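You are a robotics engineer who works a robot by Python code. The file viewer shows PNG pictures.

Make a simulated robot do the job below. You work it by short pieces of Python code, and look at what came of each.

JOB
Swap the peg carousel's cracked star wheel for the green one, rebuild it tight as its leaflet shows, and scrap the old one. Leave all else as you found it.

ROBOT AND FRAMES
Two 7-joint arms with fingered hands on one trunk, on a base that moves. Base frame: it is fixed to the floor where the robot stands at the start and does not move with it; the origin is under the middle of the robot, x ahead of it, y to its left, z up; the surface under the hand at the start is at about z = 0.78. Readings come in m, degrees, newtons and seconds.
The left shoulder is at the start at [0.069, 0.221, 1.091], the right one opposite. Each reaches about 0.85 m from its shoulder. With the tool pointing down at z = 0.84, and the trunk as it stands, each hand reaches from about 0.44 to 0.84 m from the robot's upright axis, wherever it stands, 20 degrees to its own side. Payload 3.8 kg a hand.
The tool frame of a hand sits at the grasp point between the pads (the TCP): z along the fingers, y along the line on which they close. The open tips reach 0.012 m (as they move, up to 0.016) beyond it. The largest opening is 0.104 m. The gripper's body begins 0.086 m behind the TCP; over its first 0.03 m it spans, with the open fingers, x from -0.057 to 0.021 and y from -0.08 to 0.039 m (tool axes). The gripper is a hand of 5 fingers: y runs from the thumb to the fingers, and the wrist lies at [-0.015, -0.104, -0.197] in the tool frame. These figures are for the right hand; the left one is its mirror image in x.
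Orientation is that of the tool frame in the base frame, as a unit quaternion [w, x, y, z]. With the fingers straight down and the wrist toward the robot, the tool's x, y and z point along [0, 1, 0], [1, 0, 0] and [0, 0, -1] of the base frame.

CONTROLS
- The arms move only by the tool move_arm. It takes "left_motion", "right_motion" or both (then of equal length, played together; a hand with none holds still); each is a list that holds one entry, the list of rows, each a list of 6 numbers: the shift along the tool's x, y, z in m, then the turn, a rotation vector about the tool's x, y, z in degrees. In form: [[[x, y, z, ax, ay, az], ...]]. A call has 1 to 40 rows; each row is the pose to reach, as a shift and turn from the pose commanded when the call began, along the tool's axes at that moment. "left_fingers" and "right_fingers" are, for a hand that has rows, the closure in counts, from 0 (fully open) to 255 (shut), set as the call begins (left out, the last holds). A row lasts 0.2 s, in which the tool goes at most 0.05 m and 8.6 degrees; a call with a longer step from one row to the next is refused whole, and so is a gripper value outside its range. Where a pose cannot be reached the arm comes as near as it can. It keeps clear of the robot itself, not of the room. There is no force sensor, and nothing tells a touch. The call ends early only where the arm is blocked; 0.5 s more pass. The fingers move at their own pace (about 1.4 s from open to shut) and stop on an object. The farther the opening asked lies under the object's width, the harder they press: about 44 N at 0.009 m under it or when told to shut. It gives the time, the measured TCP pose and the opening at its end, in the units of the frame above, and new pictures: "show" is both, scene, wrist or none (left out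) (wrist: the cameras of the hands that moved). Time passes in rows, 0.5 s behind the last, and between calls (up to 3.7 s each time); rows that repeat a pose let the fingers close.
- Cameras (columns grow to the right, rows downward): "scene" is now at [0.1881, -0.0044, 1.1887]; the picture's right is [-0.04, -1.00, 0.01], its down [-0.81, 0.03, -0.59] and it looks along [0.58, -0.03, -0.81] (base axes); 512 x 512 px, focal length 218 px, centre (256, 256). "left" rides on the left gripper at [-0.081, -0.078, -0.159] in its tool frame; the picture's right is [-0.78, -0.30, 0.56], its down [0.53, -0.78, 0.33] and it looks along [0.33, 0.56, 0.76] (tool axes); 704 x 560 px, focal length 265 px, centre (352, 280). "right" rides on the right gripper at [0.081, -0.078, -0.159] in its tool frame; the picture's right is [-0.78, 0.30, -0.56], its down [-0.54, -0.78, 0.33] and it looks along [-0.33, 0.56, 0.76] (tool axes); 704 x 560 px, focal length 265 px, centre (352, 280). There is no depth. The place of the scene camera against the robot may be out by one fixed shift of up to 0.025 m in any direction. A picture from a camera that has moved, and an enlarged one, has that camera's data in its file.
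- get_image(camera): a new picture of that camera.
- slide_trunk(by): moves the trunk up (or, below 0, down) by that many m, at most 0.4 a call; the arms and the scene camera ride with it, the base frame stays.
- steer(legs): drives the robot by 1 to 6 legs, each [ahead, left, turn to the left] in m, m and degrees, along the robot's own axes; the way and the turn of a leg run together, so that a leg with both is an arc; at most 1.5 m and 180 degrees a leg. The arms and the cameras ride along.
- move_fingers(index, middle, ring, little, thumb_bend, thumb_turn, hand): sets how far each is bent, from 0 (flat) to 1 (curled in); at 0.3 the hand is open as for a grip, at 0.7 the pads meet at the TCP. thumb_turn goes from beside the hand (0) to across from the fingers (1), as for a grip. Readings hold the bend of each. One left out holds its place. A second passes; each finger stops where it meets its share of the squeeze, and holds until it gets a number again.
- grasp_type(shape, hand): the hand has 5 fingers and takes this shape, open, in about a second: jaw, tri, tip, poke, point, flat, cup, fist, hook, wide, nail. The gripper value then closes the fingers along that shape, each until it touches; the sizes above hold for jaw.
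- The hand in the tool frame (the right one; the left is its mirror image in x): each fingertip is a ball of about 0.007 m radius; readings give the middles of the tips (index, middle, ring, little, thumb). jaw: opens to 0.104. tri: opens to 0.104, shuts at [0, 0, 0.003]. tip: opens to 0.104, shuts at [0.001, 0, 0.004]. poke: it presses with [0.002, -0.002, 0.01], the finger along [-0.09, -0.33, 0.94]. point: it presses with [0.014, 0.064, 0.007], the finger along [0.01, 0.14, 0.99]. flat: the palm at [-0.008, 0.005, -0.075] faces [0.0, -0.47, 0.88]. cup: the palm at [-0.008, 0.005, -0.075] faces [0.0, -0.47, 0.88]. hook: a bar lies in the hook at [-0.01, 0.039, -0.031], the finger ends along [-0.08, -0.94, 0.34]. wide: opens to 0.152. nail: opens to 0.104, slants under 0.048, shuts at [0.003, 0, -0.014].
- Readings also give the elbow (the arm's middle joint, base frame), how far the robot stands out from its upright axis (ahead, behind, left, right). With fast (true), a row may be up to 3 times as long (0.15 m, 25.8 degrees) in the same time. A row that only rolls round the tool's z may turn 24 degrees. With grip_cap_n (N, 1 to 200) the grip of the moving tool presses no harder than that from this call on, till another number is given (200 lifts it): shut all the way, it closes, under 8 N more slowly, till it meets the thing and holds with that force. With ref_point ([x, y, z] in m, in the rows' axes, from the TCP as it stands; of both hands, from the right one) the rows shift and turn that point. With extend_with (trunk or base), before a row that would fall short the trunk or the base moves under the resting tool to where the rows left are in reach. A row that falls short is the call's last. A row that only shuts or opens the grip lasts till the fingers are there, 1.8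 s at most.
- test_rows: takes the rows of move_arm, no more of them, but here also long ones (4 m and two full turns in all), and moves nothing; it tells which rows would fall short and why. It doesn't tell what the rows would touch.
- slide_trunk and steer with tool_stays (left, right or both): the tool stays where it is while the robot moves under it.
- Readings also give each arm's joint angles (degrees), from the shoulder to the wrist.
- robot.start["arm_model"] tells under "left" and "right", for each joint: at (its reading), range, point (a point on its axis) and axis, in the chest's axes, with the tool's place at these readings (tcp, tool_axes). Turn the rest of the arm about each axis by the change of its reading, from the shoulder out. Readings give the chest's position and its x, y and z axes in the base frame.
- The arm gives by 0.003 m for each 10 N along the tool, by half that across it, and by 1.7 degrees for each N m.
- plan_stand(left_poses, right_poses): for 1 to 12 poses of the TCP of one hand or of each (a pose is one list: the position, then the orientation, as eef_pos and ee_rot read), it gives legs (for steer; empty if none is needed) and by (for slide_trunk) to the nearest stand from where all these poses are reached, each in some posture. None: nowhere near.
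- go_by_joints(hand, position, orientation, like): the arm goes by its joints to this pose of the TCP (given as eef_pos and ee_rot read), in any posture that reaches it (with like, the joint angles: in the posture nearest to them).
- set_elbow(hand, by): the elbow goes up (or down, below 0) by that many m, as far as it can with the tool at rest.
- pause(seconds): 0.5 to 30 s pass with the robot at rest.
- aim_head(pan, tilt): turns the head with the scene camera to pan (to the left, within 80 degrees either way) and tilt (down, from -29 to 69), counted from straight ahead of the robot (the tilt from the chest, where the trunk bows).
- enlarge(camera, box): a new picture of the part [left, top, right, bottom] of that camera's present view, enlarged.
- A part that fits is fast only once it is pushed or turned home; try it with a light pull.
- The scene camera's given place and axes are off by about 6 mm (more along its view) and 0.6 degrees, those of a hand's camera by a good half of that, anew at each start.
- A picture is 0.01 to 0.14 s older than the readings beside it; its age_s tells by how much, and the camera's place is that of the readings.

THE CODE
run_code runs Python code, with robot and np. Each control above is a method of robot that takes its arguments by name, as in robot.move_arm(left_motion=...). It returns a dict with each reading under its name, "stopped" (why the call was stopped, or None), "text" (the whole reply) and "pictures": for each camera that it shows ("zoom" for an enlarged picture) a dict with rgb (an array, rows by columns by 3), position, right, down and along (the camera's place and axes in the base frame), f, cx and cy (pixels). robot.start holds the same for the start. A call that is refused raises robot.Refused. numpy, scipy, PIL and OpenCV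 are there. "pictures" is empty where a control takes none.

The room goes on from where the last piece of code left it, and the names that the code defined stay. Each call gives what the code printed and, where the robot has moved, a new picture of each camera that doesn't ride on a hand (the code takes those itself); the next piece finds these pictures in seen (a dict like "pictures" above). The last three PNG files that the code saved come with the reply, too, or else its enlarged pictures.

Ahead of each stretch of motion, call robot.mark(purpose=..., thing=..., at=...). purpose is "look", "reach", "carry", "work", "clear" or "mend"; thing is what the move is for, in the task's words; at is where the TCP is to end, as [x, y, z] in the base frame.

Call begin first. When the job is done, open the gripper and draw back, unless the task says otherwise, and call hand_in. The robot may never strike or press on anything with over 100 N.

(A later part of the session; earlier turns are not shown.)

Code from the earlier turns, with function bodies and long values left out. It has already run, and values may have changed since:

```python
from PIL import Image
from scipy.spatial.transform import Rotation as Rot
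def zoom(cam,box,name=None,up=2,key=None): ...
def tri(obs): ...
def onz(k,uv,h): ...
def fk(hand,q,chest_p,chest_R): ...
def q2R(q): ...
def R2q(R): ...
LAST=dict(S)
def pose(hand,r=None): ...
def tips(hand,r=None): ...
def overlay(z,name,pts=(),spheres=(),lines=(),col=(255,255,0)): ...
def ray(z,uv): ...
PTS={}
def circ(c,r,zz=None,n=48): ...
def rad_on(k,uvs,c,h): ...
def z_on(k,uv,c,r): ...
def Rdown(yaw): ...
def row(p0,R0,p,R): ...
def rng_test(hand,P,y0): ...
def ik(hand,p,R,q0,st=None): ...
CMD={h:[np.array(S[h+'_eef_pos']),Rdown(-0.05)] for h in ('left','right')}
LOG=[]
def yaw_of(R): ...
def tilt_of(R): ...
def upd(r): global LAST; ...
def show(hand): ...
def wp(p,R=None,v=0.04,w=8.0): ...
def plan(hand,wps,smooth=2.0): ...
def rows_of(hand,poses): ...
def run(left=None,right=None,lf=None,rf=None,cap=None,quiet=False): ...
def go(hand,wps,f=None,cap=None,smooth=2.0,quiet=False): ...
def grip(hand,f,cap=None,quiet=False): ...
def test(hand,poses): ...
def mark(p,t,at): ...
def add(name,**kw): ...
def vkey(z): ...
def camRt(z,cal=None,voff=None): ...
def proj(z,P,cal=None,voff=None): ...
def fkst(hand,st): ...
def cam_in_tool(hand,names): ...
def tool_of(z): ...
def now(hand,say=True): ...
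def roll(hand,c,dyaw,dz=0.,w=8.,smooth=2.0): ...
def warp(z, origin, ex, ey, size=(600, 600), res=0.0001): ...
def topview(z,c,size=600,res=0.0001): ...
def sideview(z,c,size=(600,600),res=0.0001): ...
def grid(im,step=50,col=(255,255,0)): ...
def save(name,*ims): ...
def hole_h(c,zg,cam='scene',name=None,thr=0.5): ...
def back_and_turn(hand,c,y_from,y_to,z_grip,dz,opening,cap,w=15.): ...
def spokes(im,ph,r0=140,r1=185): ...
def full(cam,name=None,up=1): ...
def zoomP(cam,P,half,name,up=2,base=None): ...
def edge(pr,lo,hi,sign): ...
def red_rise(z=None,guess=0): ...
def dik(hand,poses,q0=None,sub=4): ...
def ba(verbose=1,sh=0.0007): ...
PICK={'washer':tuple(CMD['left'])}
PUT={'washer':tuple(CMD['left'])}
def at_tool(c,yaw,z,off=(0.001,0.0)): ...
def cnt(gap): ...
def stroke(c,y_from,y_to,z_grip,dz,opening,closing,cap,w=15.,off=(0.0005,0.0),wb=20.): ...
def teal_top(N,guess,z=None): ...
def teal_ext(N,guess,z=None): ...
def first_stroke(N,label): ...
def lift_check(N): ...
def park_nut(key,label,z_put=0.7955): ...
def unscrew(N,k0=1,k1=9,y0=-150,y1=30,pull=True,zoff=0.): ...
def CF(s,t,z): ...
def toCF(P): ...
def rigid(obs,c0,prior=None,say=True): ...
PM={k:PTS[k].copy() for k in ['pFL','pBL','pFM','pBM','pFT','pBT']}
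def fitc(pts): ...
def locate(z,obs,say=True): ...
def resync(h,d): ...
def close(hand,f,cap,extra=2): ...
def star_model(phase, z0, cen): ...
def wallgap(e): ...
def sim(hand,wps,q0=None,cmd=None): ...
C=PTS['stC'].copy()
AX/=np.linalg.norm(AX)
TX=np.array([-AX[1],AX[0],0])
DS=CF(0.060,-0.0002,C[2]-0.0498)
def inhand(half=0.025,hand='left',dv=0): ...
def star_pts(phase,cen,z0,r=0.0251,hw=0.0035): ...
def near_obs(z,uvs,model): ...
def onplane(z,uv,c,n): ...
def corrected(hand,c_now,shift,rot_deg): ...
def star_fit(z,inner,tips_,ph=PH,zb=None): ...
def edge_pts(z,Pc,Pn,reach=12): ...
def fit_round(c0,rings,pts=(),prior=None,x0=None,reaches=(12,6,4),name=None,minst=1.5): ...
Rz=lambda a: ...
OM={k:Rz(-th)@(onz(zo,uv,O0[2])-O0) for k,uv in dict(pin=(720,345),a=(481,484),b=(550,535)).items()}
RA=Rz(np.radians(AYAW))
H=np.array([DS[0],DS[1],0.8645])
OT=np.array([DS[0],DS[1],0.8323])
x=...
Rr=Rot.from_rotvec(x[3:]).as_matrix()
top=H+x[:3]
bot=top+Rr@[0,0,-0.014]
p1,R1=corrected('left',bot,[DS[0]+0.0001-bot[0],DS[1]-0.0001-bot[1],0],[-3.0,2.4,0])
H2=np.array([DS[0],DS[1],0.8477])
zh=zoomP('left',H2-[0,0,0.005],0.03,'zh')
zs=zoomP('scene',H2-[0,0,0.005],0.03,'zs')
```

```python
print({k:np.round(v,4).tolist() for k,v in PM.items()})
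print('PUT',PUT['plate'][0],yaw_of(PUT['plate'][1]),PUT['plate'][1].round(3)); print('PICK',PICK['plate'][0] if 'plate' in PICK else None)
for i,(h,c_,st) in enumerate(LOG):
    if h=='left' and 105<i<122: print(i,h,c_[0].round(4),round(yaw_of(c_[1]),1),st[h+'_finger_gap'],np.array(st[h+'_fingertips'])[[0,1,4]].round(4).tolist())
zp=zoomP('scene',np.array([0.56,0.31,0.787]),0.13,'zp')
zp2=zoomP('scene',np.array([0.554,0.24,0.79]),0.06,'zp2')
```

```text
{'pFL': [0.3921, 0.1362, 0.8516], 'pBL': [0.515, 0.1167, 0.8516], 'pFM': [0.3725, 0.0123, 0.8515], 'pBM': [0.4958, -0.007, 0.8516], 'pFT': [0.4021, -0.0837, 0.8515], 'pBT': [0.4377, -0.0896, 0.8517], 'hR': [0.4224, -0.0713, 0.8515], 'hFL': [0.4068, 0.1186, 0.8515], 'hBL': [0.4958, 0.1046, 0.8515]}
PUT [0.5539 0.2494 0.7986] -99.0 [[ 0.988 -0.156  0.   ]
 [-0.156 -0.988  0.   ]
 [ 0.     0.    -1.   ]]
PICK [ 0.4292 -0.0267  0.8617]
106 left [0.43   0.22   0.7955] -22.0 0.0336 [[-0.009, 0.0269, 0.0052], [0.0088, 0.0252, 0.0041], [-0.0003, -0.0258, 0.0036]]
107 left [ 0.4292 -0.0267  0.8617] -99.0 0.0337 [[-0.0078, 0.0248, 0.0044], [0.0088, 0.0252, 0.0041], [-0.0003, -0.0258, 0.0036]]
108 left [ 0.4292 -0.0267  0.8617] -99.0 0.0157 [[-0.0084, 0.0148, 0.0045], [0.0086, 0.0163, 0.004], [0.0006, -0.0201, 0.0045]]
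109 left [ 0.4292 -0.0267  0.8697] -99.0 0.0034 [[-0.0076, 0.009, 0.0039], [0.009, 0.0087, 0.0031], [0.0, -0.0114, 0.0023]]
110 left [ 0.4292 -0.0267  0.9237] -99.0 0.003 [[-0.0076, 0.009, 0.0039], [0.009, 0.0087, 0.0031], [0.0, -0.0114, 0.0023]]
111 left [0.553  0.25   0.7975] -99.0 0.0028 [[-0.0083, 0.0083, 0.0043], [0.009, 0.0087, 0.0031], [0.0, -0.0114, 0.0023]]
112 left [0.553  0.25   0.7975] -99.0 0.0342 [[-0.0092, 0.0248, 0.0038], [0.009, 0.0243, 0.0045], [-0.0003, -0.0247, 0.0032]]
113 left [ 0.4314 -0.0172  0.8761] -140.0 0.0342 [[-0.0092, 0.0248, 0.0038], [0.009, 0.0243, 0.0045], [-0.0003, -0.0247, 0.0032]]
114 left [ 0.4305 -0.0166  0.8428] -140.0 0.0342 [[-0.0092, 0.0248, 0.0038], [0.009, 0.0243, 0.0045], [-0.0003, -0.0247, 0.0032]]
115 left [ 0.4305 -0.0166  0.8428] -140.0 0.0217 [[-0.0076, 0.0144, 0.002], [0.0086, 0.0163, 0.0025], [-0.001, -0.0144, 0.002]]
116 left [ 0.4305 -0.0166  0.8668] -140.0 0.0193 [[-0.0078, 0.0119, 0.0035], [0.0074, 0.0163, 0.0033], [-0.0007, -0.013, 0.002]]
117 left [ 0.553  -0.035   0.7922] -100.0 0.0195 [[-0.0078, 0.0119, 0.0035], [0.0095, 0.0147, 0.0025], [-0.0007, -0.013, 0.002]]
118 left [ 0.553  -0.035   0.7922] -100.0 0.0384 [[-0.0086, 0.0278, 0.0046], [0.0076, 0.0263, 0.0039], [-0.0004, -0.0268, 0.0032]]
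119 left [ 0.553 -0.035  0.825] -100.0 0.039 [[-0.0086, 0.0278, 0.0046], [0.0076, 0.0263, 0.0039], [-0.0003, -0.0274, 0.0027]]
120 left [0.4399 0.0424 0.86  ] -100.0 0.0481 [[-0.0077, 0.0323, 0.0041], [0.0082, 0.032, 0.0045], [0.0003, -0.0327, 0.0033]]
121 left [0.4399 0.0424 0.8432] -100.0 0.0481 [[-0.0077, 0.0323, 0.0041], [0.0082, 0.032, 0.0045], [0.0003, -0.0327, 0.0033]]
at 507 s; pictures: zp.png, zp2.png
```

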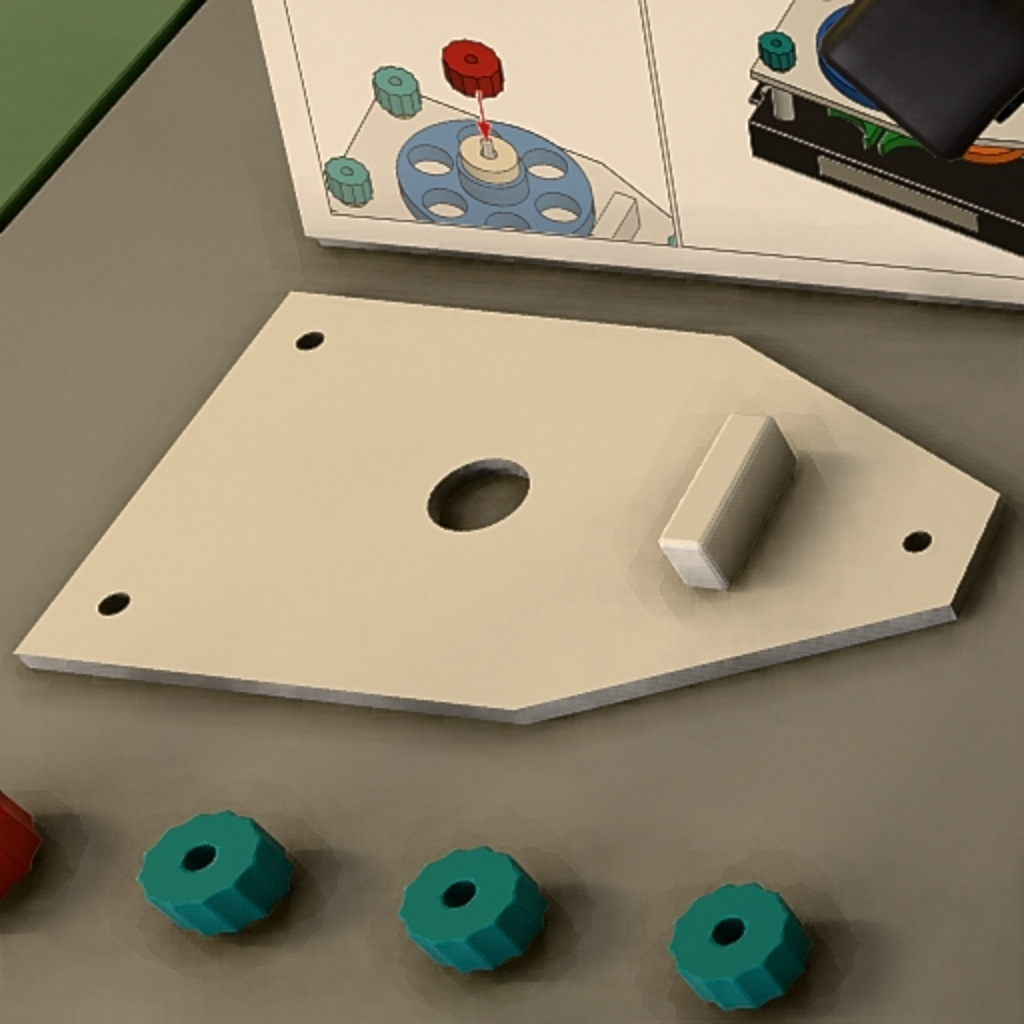

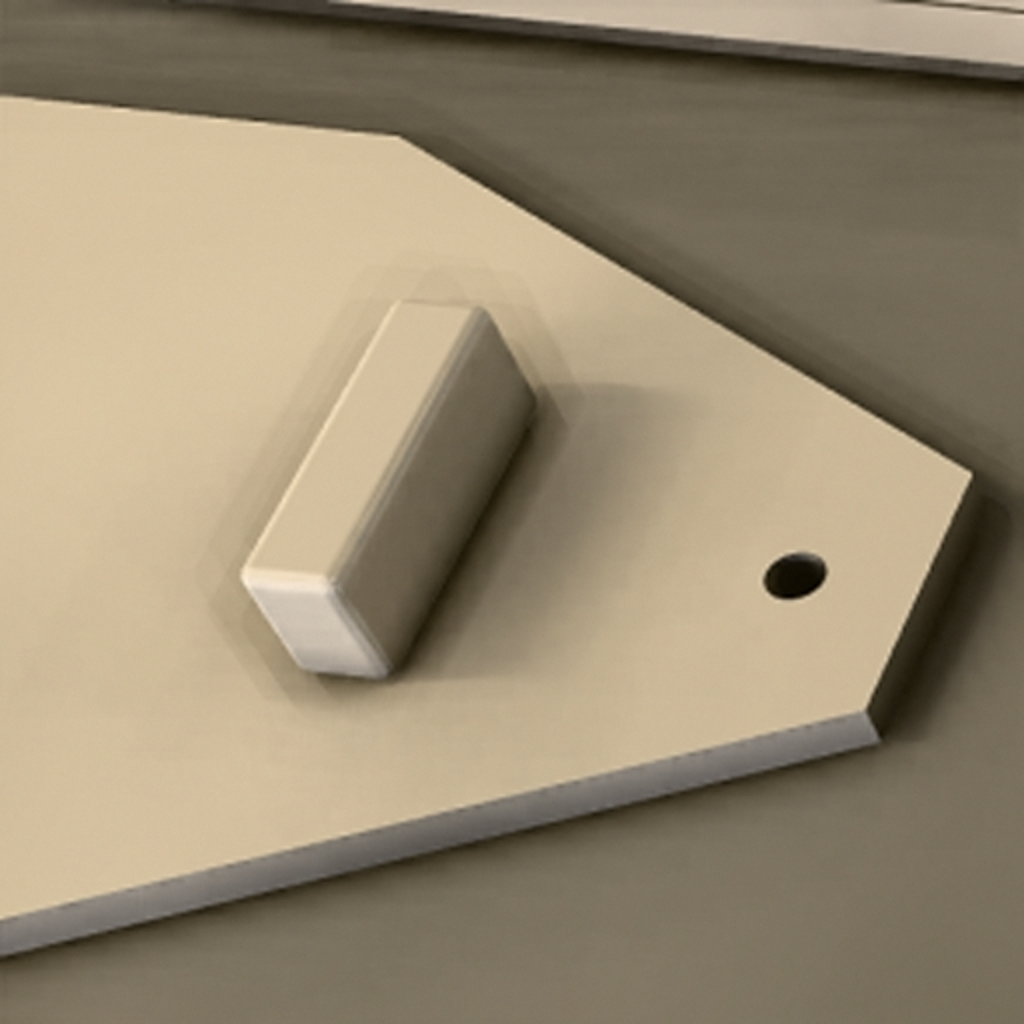

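```python
obs=dict(pFL=(14,653),pBL=(290,292),pFM=(521,709),pBM=(731,336),pFT=(950,604),pBT=(1000,494),hR=(917,542),hFL=(114,604),hBL=(310,341))
Hc=C+0.070*AX; Hc[2]=0.8515
xp=rigid([(zp,uv,np.array(PM[k])) for k,uv in obs.items()],Hc,prior=(np.array([0.124,0.277,-0.0645,0,0,0]),np.array([.02,.02,.0005,.002,.002,.1])))
HP=Hc+xp[:3]; print('handle foot',HP.round(4))
Q=np.array([onz(zp,uv,HP[2]) for uv in obs.values()]); Rp=Rot.from_rotvec(xp[3:]).as_matrix()
for k,q in zip(obs,Q): print(k,(toCF(Hc+Rp.T@(q-HP))[:2]*1000).round(1),(toCF(np.array(PM[k]))[:2]*1000).round(1))
for k in ('stR','stFL','stBL'): print(k,(toCF(PTS[k])[:2]*1000).round(1))
for zz in (0.803,0.805,0.807):
    hh=np.array([onz(zp2,uv,zz) for uv in [(241,575),(333,580),(486,306),(398,300)]]); print(zz,hh.mean(0).round(4),np.linalg.norm(hh[0]-hh[1]).round(4),np.linalg.norm(hh[1]-hh[2]).round(4))
print('hole',np.array([onz(zp,uv,HP[2]) for uv in [(428,505),(530,484),(480,460),(470,532),(440,527),(521,464)]]).round(4).tolist())
print(fitc(np.array([onz(zp,uv,HP[2]) for uv in [(428,505),(530,484),(480,460),(470,532),(440,527),(521,464)]])))
```

```text
shift mm [125.22 278.17 -65.16] rot deg [-0.06 -0.01 -0.68] sd [0.45 0.35 0.44] [0.09 0.1  0.12] rms 0.8
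handle foot [0.5546 0.2516 0.7863]
pFL [-84.5 -62.3] [-84.8 -62.6]
pBL [-84.7  61.4] [-85.   61.9]
pFM [ 41.8 -61.8] [ 40.7 -62.3]
pBM [39.8 62.1] [40.2 62.5]
pFT [130.2 -18. ] [130.8 -17.8]
pBT [130.2  17.9] [130.9  18.2]
hR [115.1  -0.2] [115.3   0.2]
hFL [-69.7 -45.3] [-69.8 -45.2]
hBL [-69.7  44.7] [-70.   44.8]
stR [114.7   0. ]
stFL [-70.2 -44.9]
stBL [-70.   44.9]
0.803 [0.5552 0.2519 0.803 ] 0.0104 0.042
0.805 [0.5534 0.2506 0.805 ] 0.0104 0.0418
0.807 [0.5516 0.2494 0.807 ] 0.0103 0.0416
hole [[0.5631, 0.332, 0.7863], [0.5694, 0.3086, 0.7863], [0.578, 0.3237, 0.7863], [0.5538, 0.3187, 0.7863], [0.5557, 0.3267, 0.7863], [0.5763, 0.3129, 0.7863]]
(array([0.5662, 0.3202, 0.0123]), np.float64(0.0002684499300934142))
at 507 s; pictures: none, as the robot has not moved
```

```python
mark('clear','yellow spacer',[DS[0],DS[1],0.90])
p1,R1=CMD['left']
run(left=[(p1,R1)]*2,lf=170,quiet=True)
mark('reach','plate',[HP[0],HP[1],0.7985])
go('left',[wp([p1[0],p1[1],0.875],-140,v=0.018),wp([0.455,0.0,0.918],-135,v=0.03),wp([0.52,0.14,0.918],-113,v=0.045),wp([HP[0],HP[1],0.86],-99.8,v=0.035),wp([HP[0],HP[1],0.825],-99.8,v=0.015)],smooth=2)
zh=zoomP('left',HP+[0,0,0.012],0.045,'zh')
hb=[HP+a*TX*0.021+b*AX*0.0052+[0,0,0.018] for a,b in ((1,1),(1,-1),(-1,-1),(-1,1),(1,1))]
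overlay(zh,'zh',lines=[hb])
zc=zoomP('scene',np.array([0.436,0.015,0.83]),0.08,'zc')
```

```text
left t 511.9 p [0.5532 0.2521 0.8245] yaw -99.6 err mm [-1.4  0.5 -0.5] deg [-0.1   0.12  0.16] gap 0.0348
at 512 s; pictures: scene, zh.png, zc.png
```

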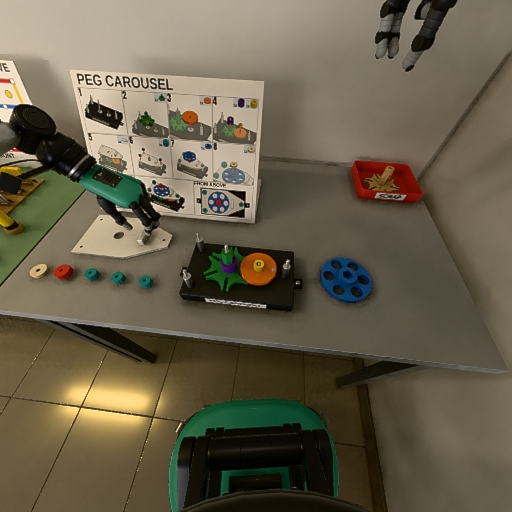

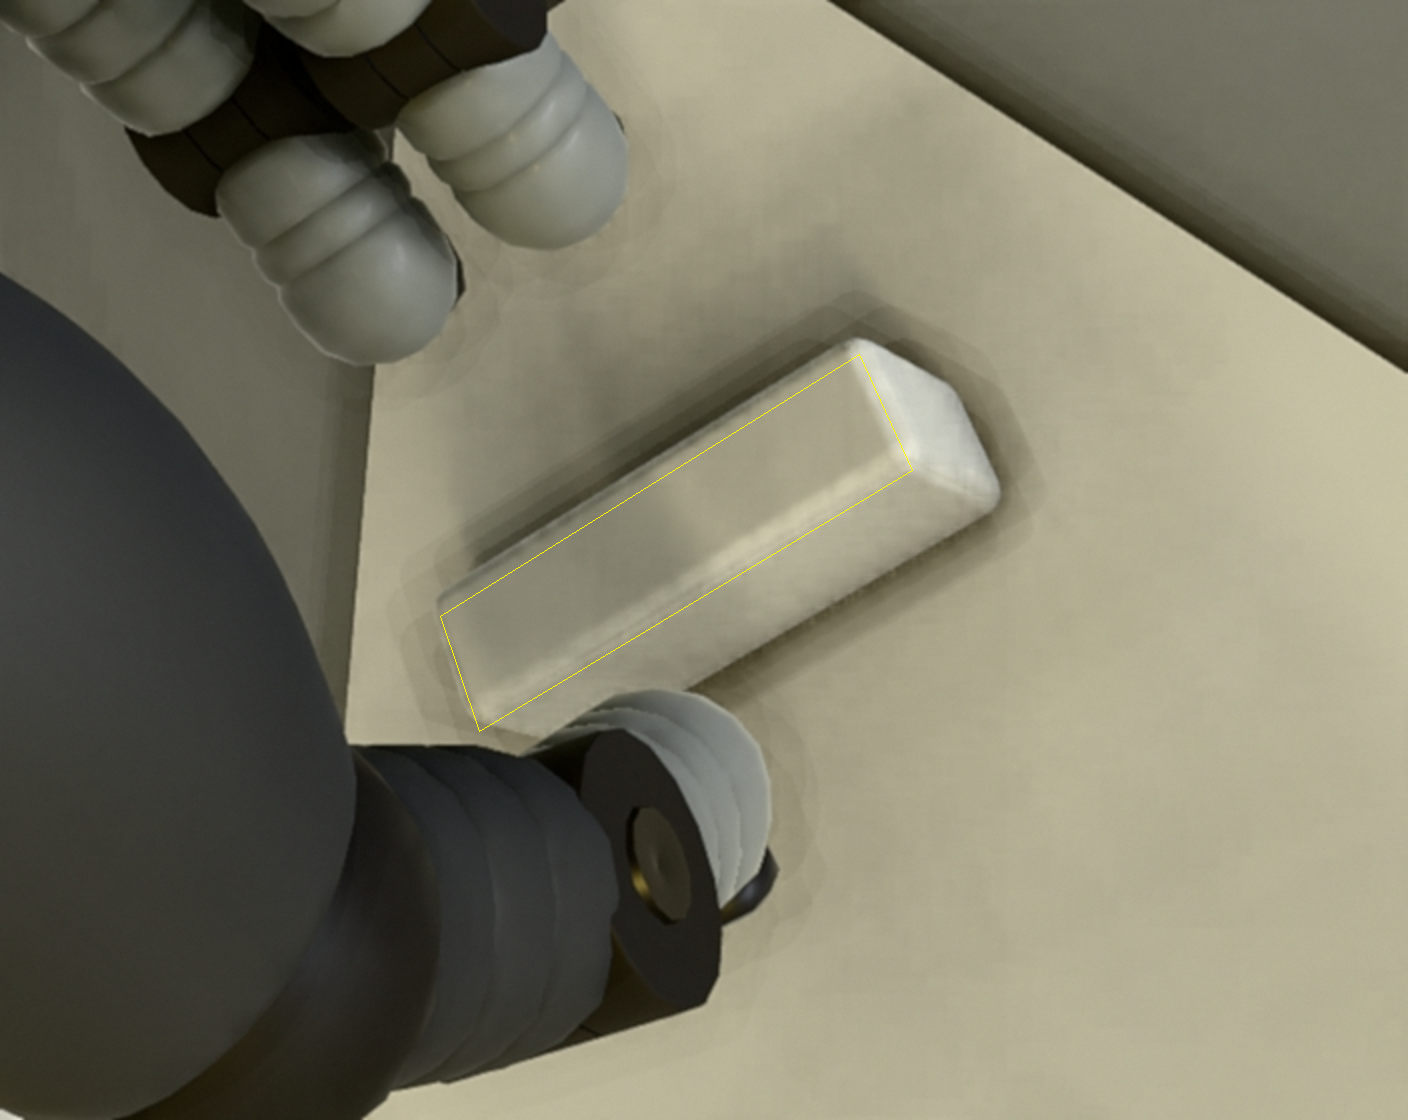

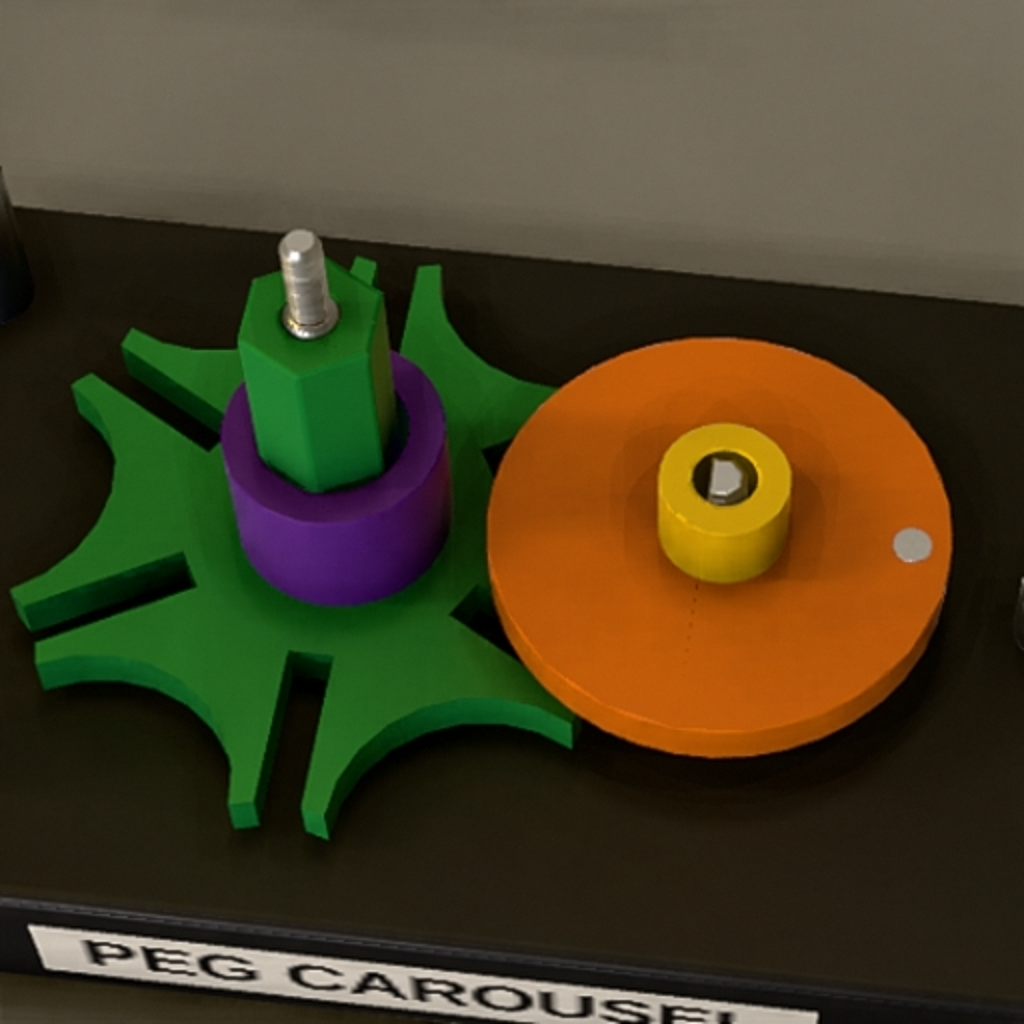

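```python
g=HP+AX*0.0012
go('left',[wp([g[0],g[1],0.7982],-99.8,v=0.010)])
close('left',255,44,5)
if LAST['left_finger_gap']>0.007: close('left',255,44,1)
mark('carry','plate',[Hc[0],Hc[1],0.864])
go('left',[wp([g[0],g[1],0.81],-99.8,v=0.006),wp([g[0]-0.004,g[1],0.835],-99.8,v=0.012)])
zp=zoomP('scene',np.array([0.556,0.31,0.823]),0.13,'zp')
```

```text
left t 513.1 p [0.5527 0.2501 0.7986] yaw -99.6 err mm [-1.7 -0.3  0.4] deg [-0.1   0.12  0.16] gap 0.0348 
left t 514.8 p [0.5526 0.2504 0.7984] yaw -99.5 err mm [-1.8 -0.   0.2] deg [0.03 0.34 0.28] gap 0.0046 
  tips [[-0.0094, 0.0082, 0.0046], [0.0079, 0.0082, 0.0033], [-0.0004, -0.0119, 0.0021]]
left t 516.7 p [0.5495 0.2511 0.8354] yaw -99.8 err mm [-0.9  0.7  0.4] deg [-0.08  0.35  0.04] gap 0.0018
at 517 s; pictures: scene, zp.png
```

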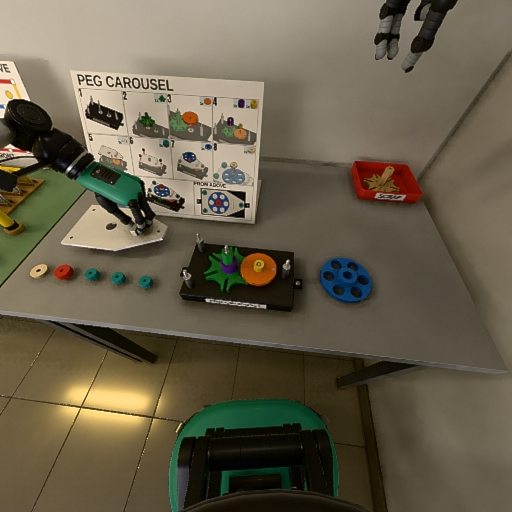

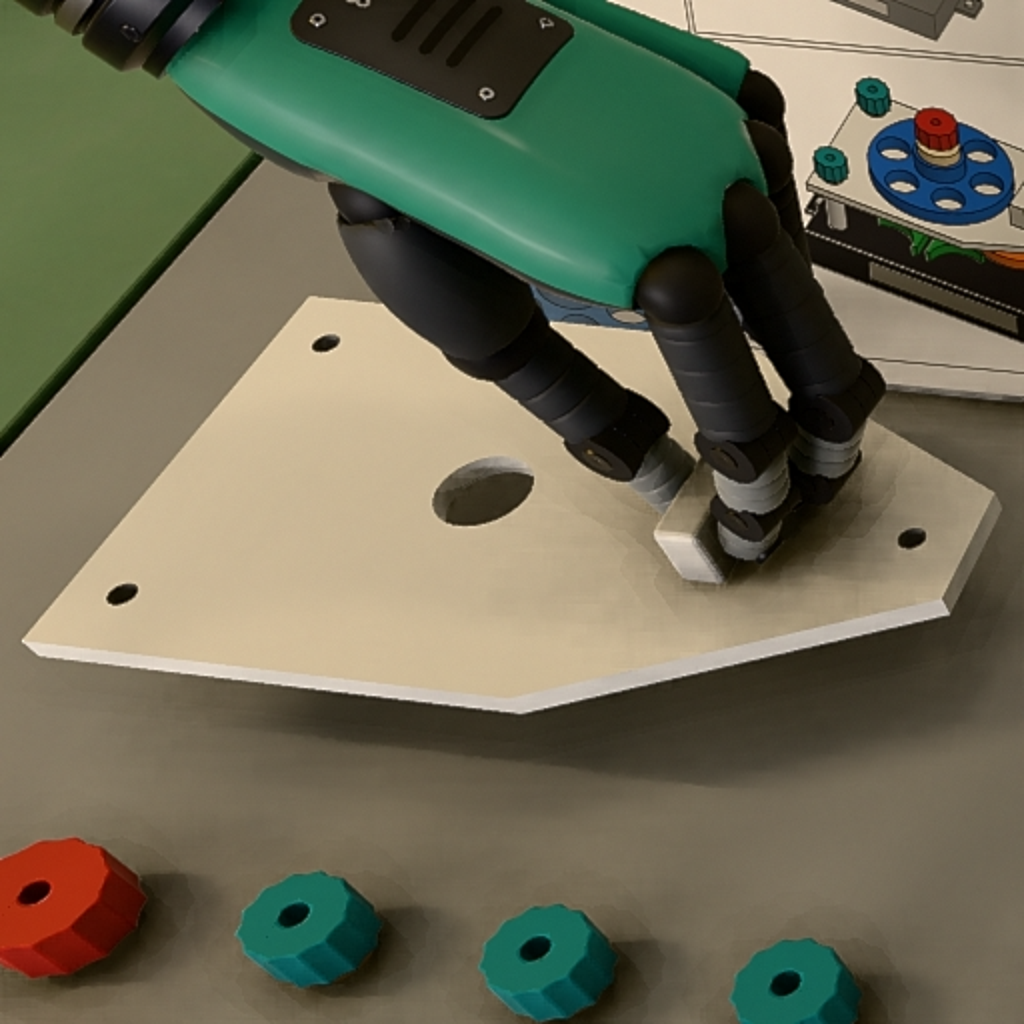

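```python
PMm={k:CF(s/1000,t/1000,0.8523) for k,(s,t) in dict(pFL=(-84.7,-62.3),pBL=(-84.9,61.8),pFM=(40.3,-62.2),pBM=(40.1,62.3),pFT=(130.4,-18),pBT=(130.4,18),hR=(115,0),hFL=(-69.9,-45),hBL=(-69.9,44.9)).items()}
Hc[2]=0.8523
obs=dict(pFL=(22,640),pBL=(309,297),pFM=(513,699),pFT=(942,600),pBT=(994,492),hR=(912,538),hFL=(122,594),hBL=(326,343))
xp=rigid([(zp,uv,PMm[k]) for k,uv in obs.items()],Hc,prior=(np.array([0.120,0.277,-0.029,0,0,0]),np.array([.003,.003,.002,.1,.1,.1])))
print((Hc+xp[:3]).round(4),CMD['left'][0])
pt,Rt=corrected('left',Hc+xp[:3],-xp[:3],-np.degrees(xp[3:])); print(pt,yaw_of(Rt))
```

```text
shift mm [122.79 278.12 -29.72] rot deg [-0.43 -0.35 -1.33] sd [0.93 0.69 1.05] [0.2  0.27 0.15] rms 0.53
[0.5522 0.2516 0.8226] [0.5504 0.2504 0.835 ]
[ 0.4277 -0.0278  0.8647] -98.47203011036305
at 517 s; pictures: none, as the robot has not moved
```

```python
go('left',[wp([0.535,0.235,0.90],Rt,v=0.025),wp([0.505,0.16,0.932],Rt,v=0.035),wp(pt+[0.003,0.008,0.069],Rt,v=0.035),wp(pt+[0,0,0.058],Rt,v=0.012),wp(pt+[0,0,0.034],Rt,v=0.007)],smooth=2.5)
zp=zoomP('scene',np.array([C[0],C[1]-0.02,0.886]),0.125,'zp')
zh=zoomP('left',np.array([C[0],C[1]+0.0,0.886]),0.11,'zh')
```

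```text
left t 520.6 p [ 0.4266 -0.0264  0.8983] yaw -98.5 err mm [-1.1  1.4 -0.4] deg [ 0.08  0.29 -0.02] gap 0.0021
at 521 s; pictures: scene, zp.png, zh.png
```

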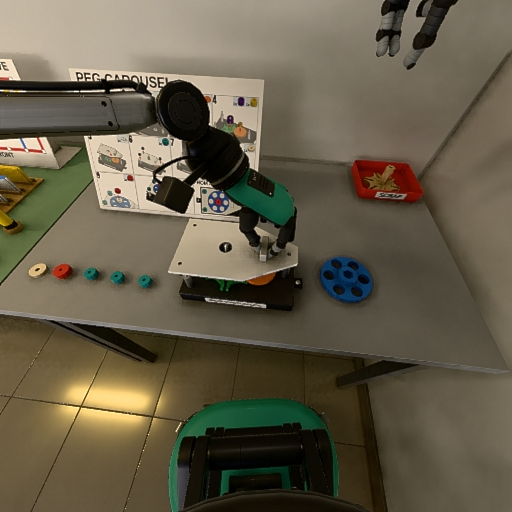

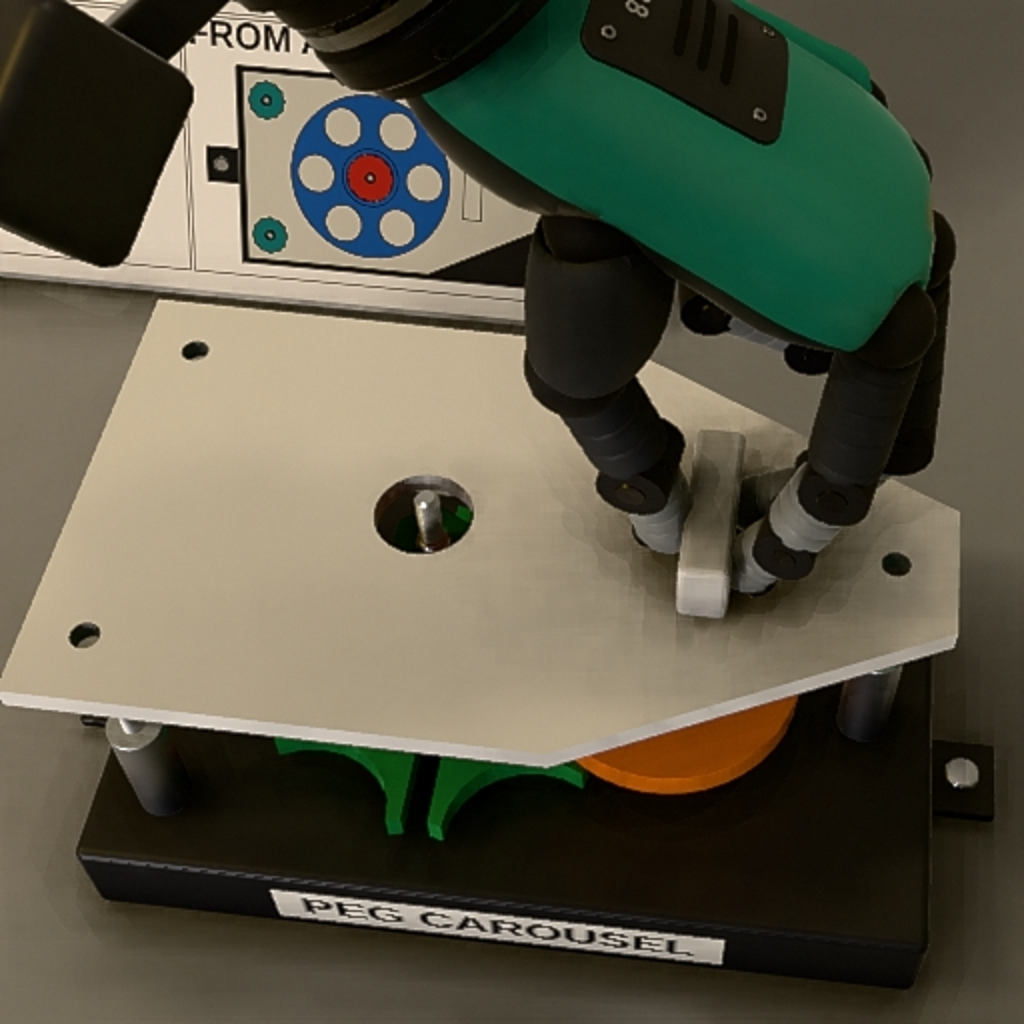

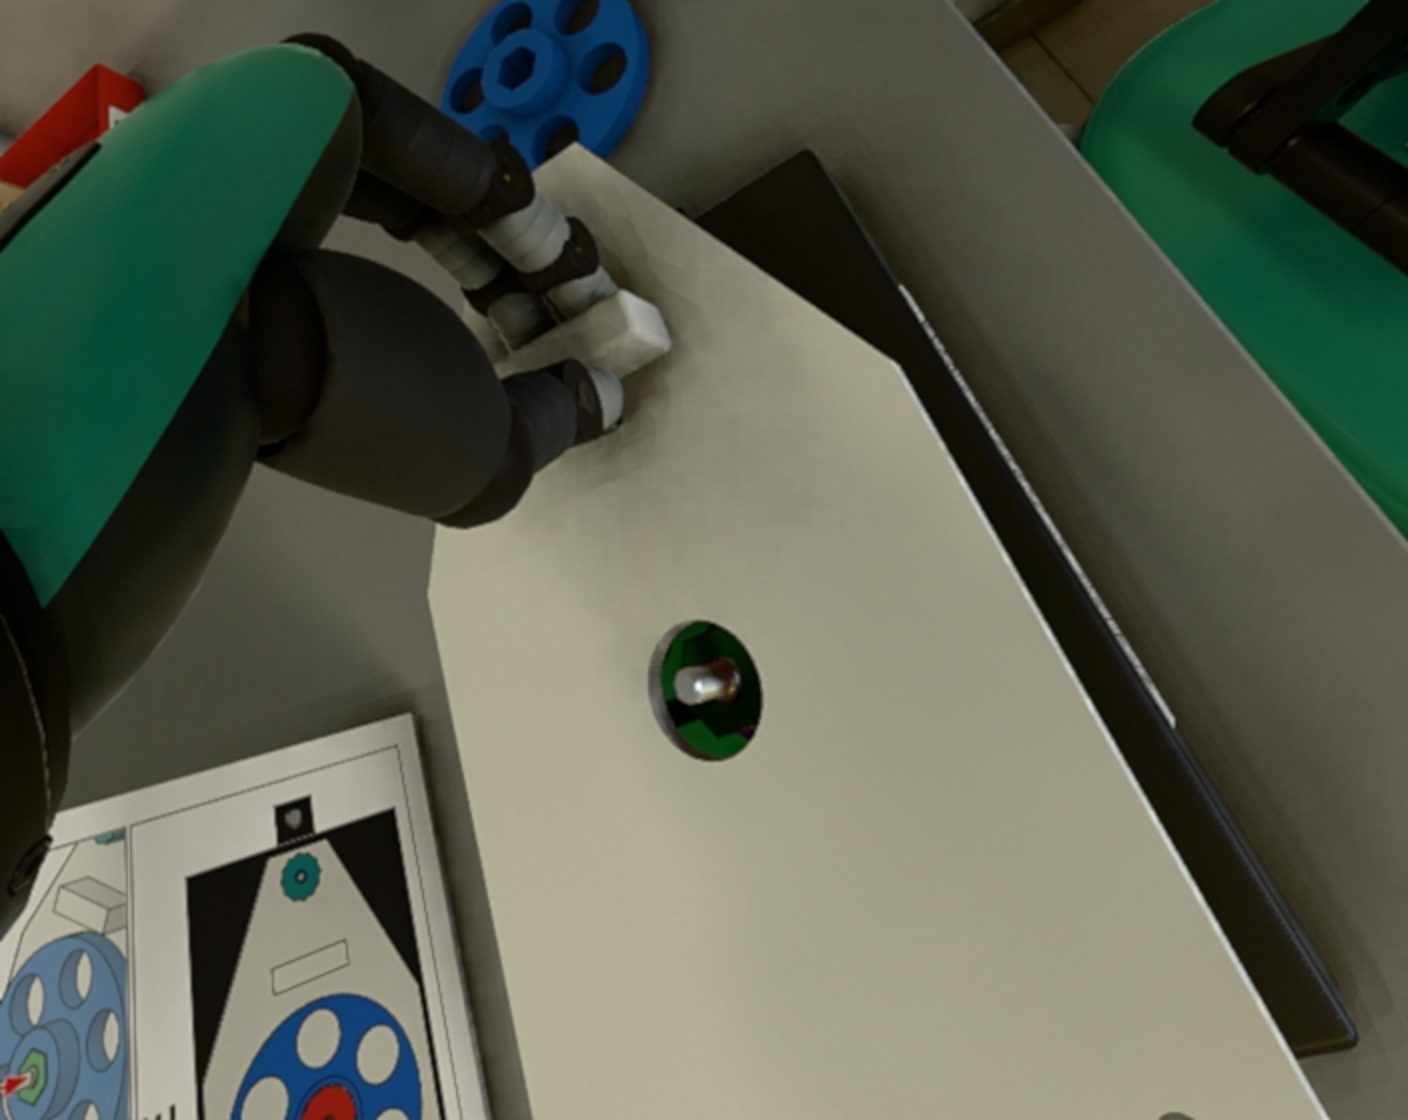

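```python
dzp=np.array([0,0,0.034])
ZS={k:zoomP('scene',PMm[k]+dzp,0.035,None,1) for k in ('hFL','hBL','hR')}
ZS['c']=zoomP('scene',np.array([C[0],C[1],0.886]),0.035,None,1)
ZH={k:zoomP('left',PMm[k]+dzp,0.03,None,1) for k in ('hFL','hBL')}
ZH['c']=zoomP('left',np.array([C[0],C[1],0.886]),0.02,None,1)
print([(z['rgb'].shape,z.get('up')) for z in list(ZS.values())+list(ZH.values())])
Image.fromarray(np.concatenate([np.concatenate([ZS['hBL']['rgb'],ZS['c']['rgb']],1),np.concatenate([ZS['hFL']['rgb'],ZS['hR']['rgb']],1)],0)).save('a.png')
save('b',ZH['hBL']['rgb'],ZH['hFL']['rgb']); save('c',ZH['c']['rgb'])
```

```text
[((512, 512, 3), 1), ((512, 512, 3), 1), ((512, 512, 3), 1), ((512, 512, 3), 1), ((560, 704, 3), 1), ((560, 704, 3), 1), ((560, 704, 3), 1)]
at 521 s; pictures: a.png, b.png, c.png
```

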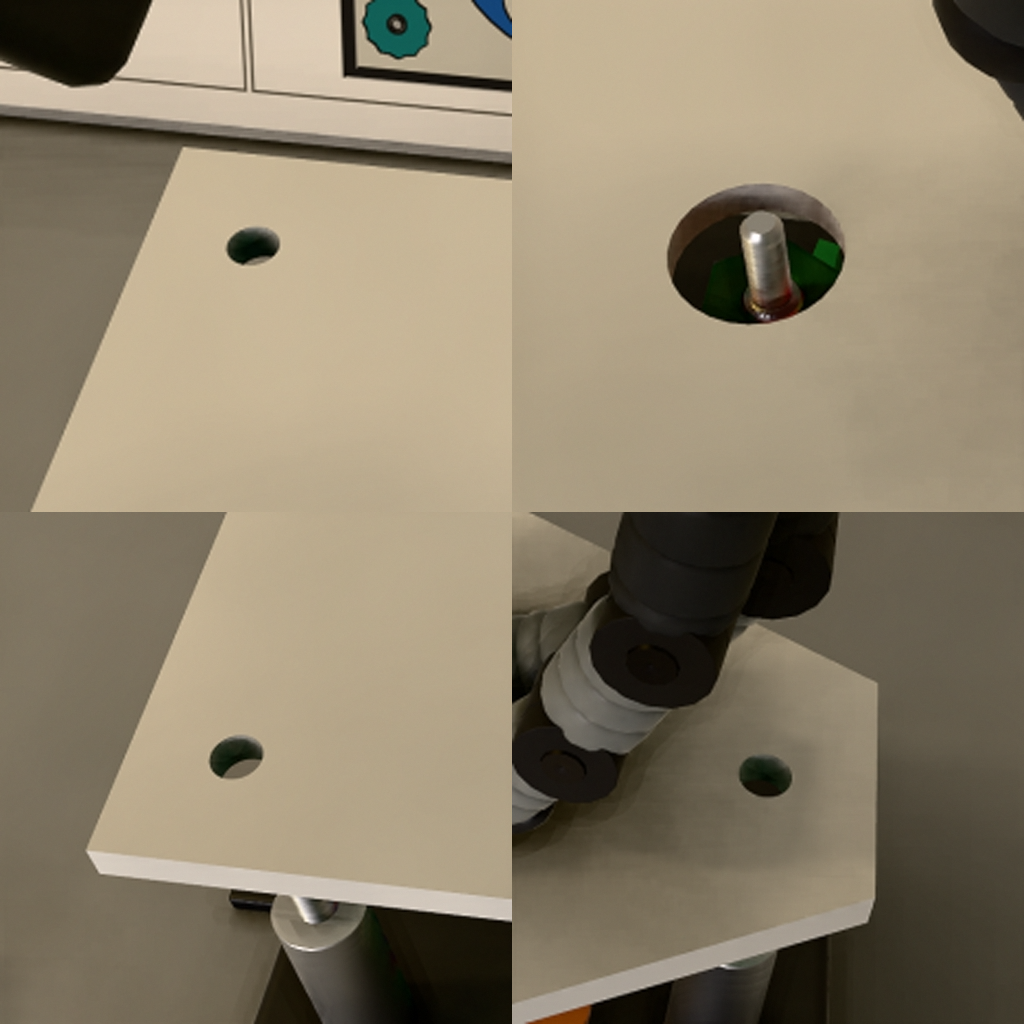

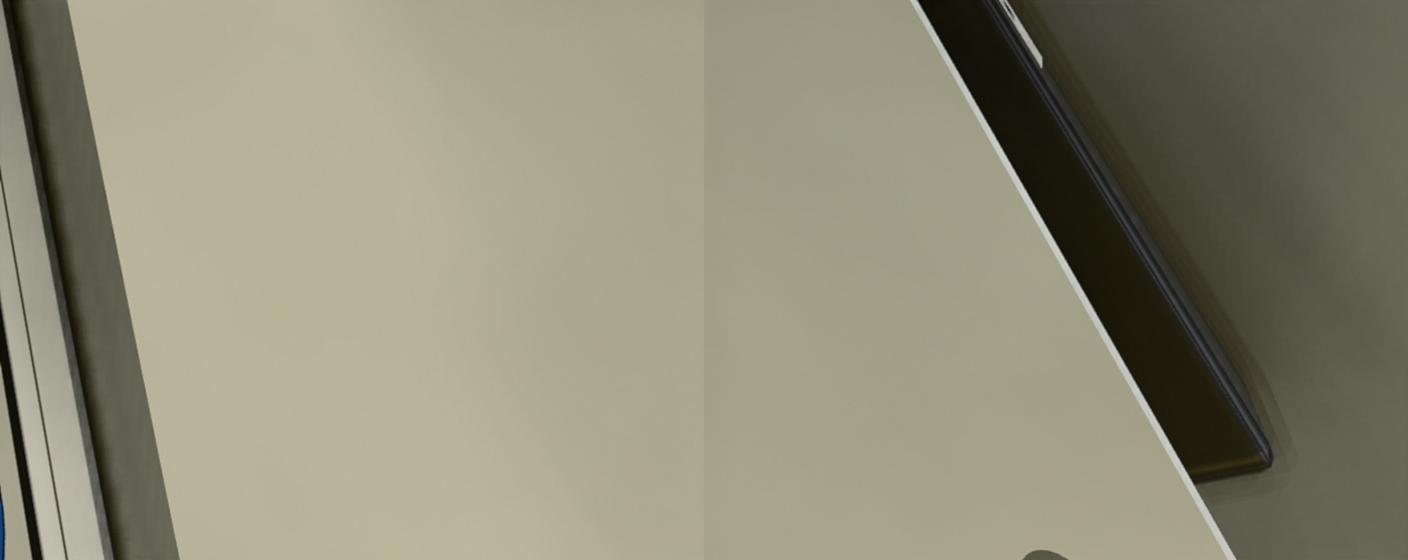

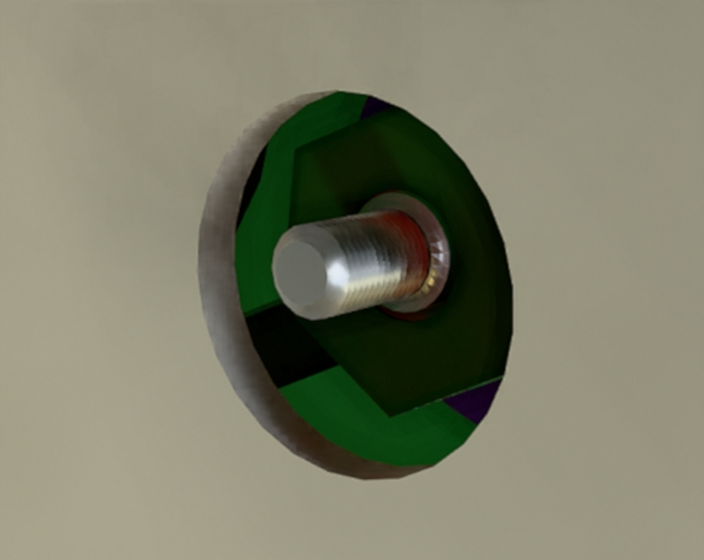

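```python
print('stC in scene',proj(ZS['c'],C),'seen (250,221)')
locate(ZH['c'],[(C,(300,270))])
c0=np.array([C[0],C[1],0.8523]); c1=c0+dzp
off=lambda k:PMm[k]-c0
pts=[(ZS['hBL'],(253,246),off('hBL')),(ZS['hBL'],(183,147),off('pBL')),(ZS['hFL'],(236.5,245),off('hFL')),(ZS['hFL'],(86.5,338),off('pFL')),
     (ZS['hR'],(253.5,263.5),off('hR')),(ZS['hR'],(366,172),off('pBT')),(ZS['hR'],(363,387),off('pFT')),(zp,(548,753),off('pFM'))]
xs_=fit_round(c1,[(ZS['c'],0.0123,0,0,355)],pts,reaches=(15,6,3))
pts2=pts+[(zh,(576,141),off('pFT')),(zh,(897,363),off('pFM')),(zh,(427,596),off('pBM'))]
x=fit_round(c1,[(ZS['c'],0.0123,0,0,355),(ZH['c'],0.0123,0,0,355)],pts2,x0=xs_,reaches=(25,8,4),name='fo')
Rr=Rot.from_rotvec(x[3:]).as_matrix()
for k,s in (('hR','stR'),('hFL','stFL'),('hBL','stBL')):
    q=c1+x[:3]+Rr@(off(k)-[0,0,0.006]); print(k,((q-PTS[s])*1000).round(2))
```

```text
stC in scene [250.4478 221.7005] seen (250,221)
cam corr [ 0.25  1.21 -0.06] rms 0.56 true-cmd [-1.15  1.58 -0.49] [ 0.08  0.24 -0.12]
shift mm [-0.22  1.44  0.68] rot deg [ 0.2   0.27 -0.52] sd [0.21 0.07 0.27] [0.14 0.19 0.08] rms 0.36 n 93
shift mm [-0.03  1.31  0.57] rot deg [-0.21  0.01 -0.77] sd [0.09 0.03 0.16] [0.19 0.15 0.13] rms 1.18 n 166
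hR [-1.62  1.28 14.64]
hFL [ 0.83  1.48 13.96]
hBL [ 0.76  0.48 13.91]
at 521 s; pictures: fo0.png, fo1.png
```

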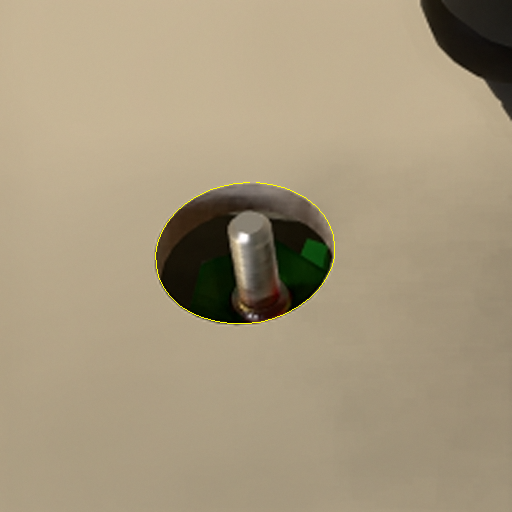

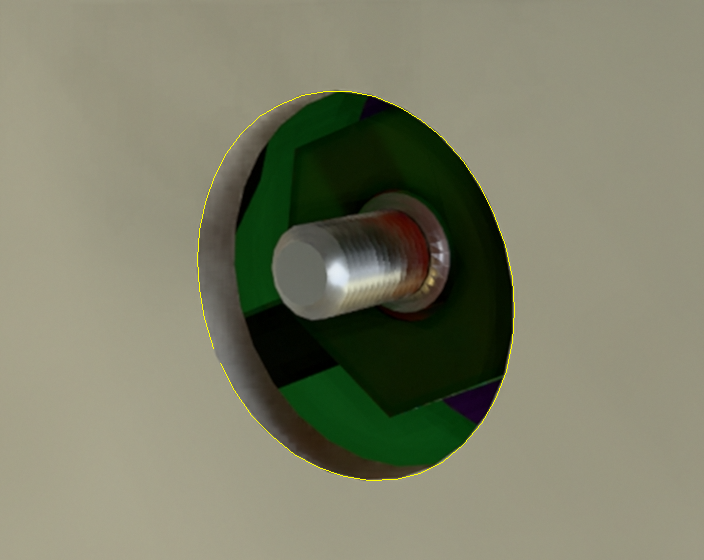

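```python
p1,R1=corrected('left',c1+x[:3],[0.0001,-0.0013,0],[0.05,-0.1,0.66])
go('left',[wp(p1-[0,0,0.002],R1,v=0.003),wp(p1-[0,0,0.012],R1,v=0.004)])
dzp=np.array([0,0,0.0225])
def plate_pics():
    global ZS,ZH
    ZS={k:zoomP('scene',PMm[k]+dzp,0.035,None,1) for k in ('hFL','hBL','hR')}
    ZS['c']=zoomP('scene',c0+dzp,0.035,None,1)
    ZH={'c':zoomP('left',c0+dzp,0.02,None,1)}
    Image.fromarray(np.concatenate([np.concatenate([ZS['hBL']['rgb'],ZS['c']['rgb']],1),np.concatenate([ZS['hFL']['rgb'],ZS['hR']['rgb']],1)],0)).save('a.png')
    save('c',ZH['c']['rgb'])
plate_pics()
for k,s in (('hR','stR'),('hFL','stFL'),('hBL','stBL')): print(k,proj(ZS[k],PMm[k]+dzp),proj(ZS[k],PTS[s]))
```

```text
left t 522.0 p [ 0.4283 -0.0289  0.8888] yaw -97.9 err mm [-0.3  0.4  2.2] deg [-0.11  0.06 -0.1 ] gap 0.0021 
hR [256.245  260.4915] [245.8688 293.9507]
hFL [254.2324 251.3334] [267.501  281.6992]
hBL [256.446  258.5539] [267.8948 297.9044]
at 522 s; pictures: scene, a.png, c.png
```

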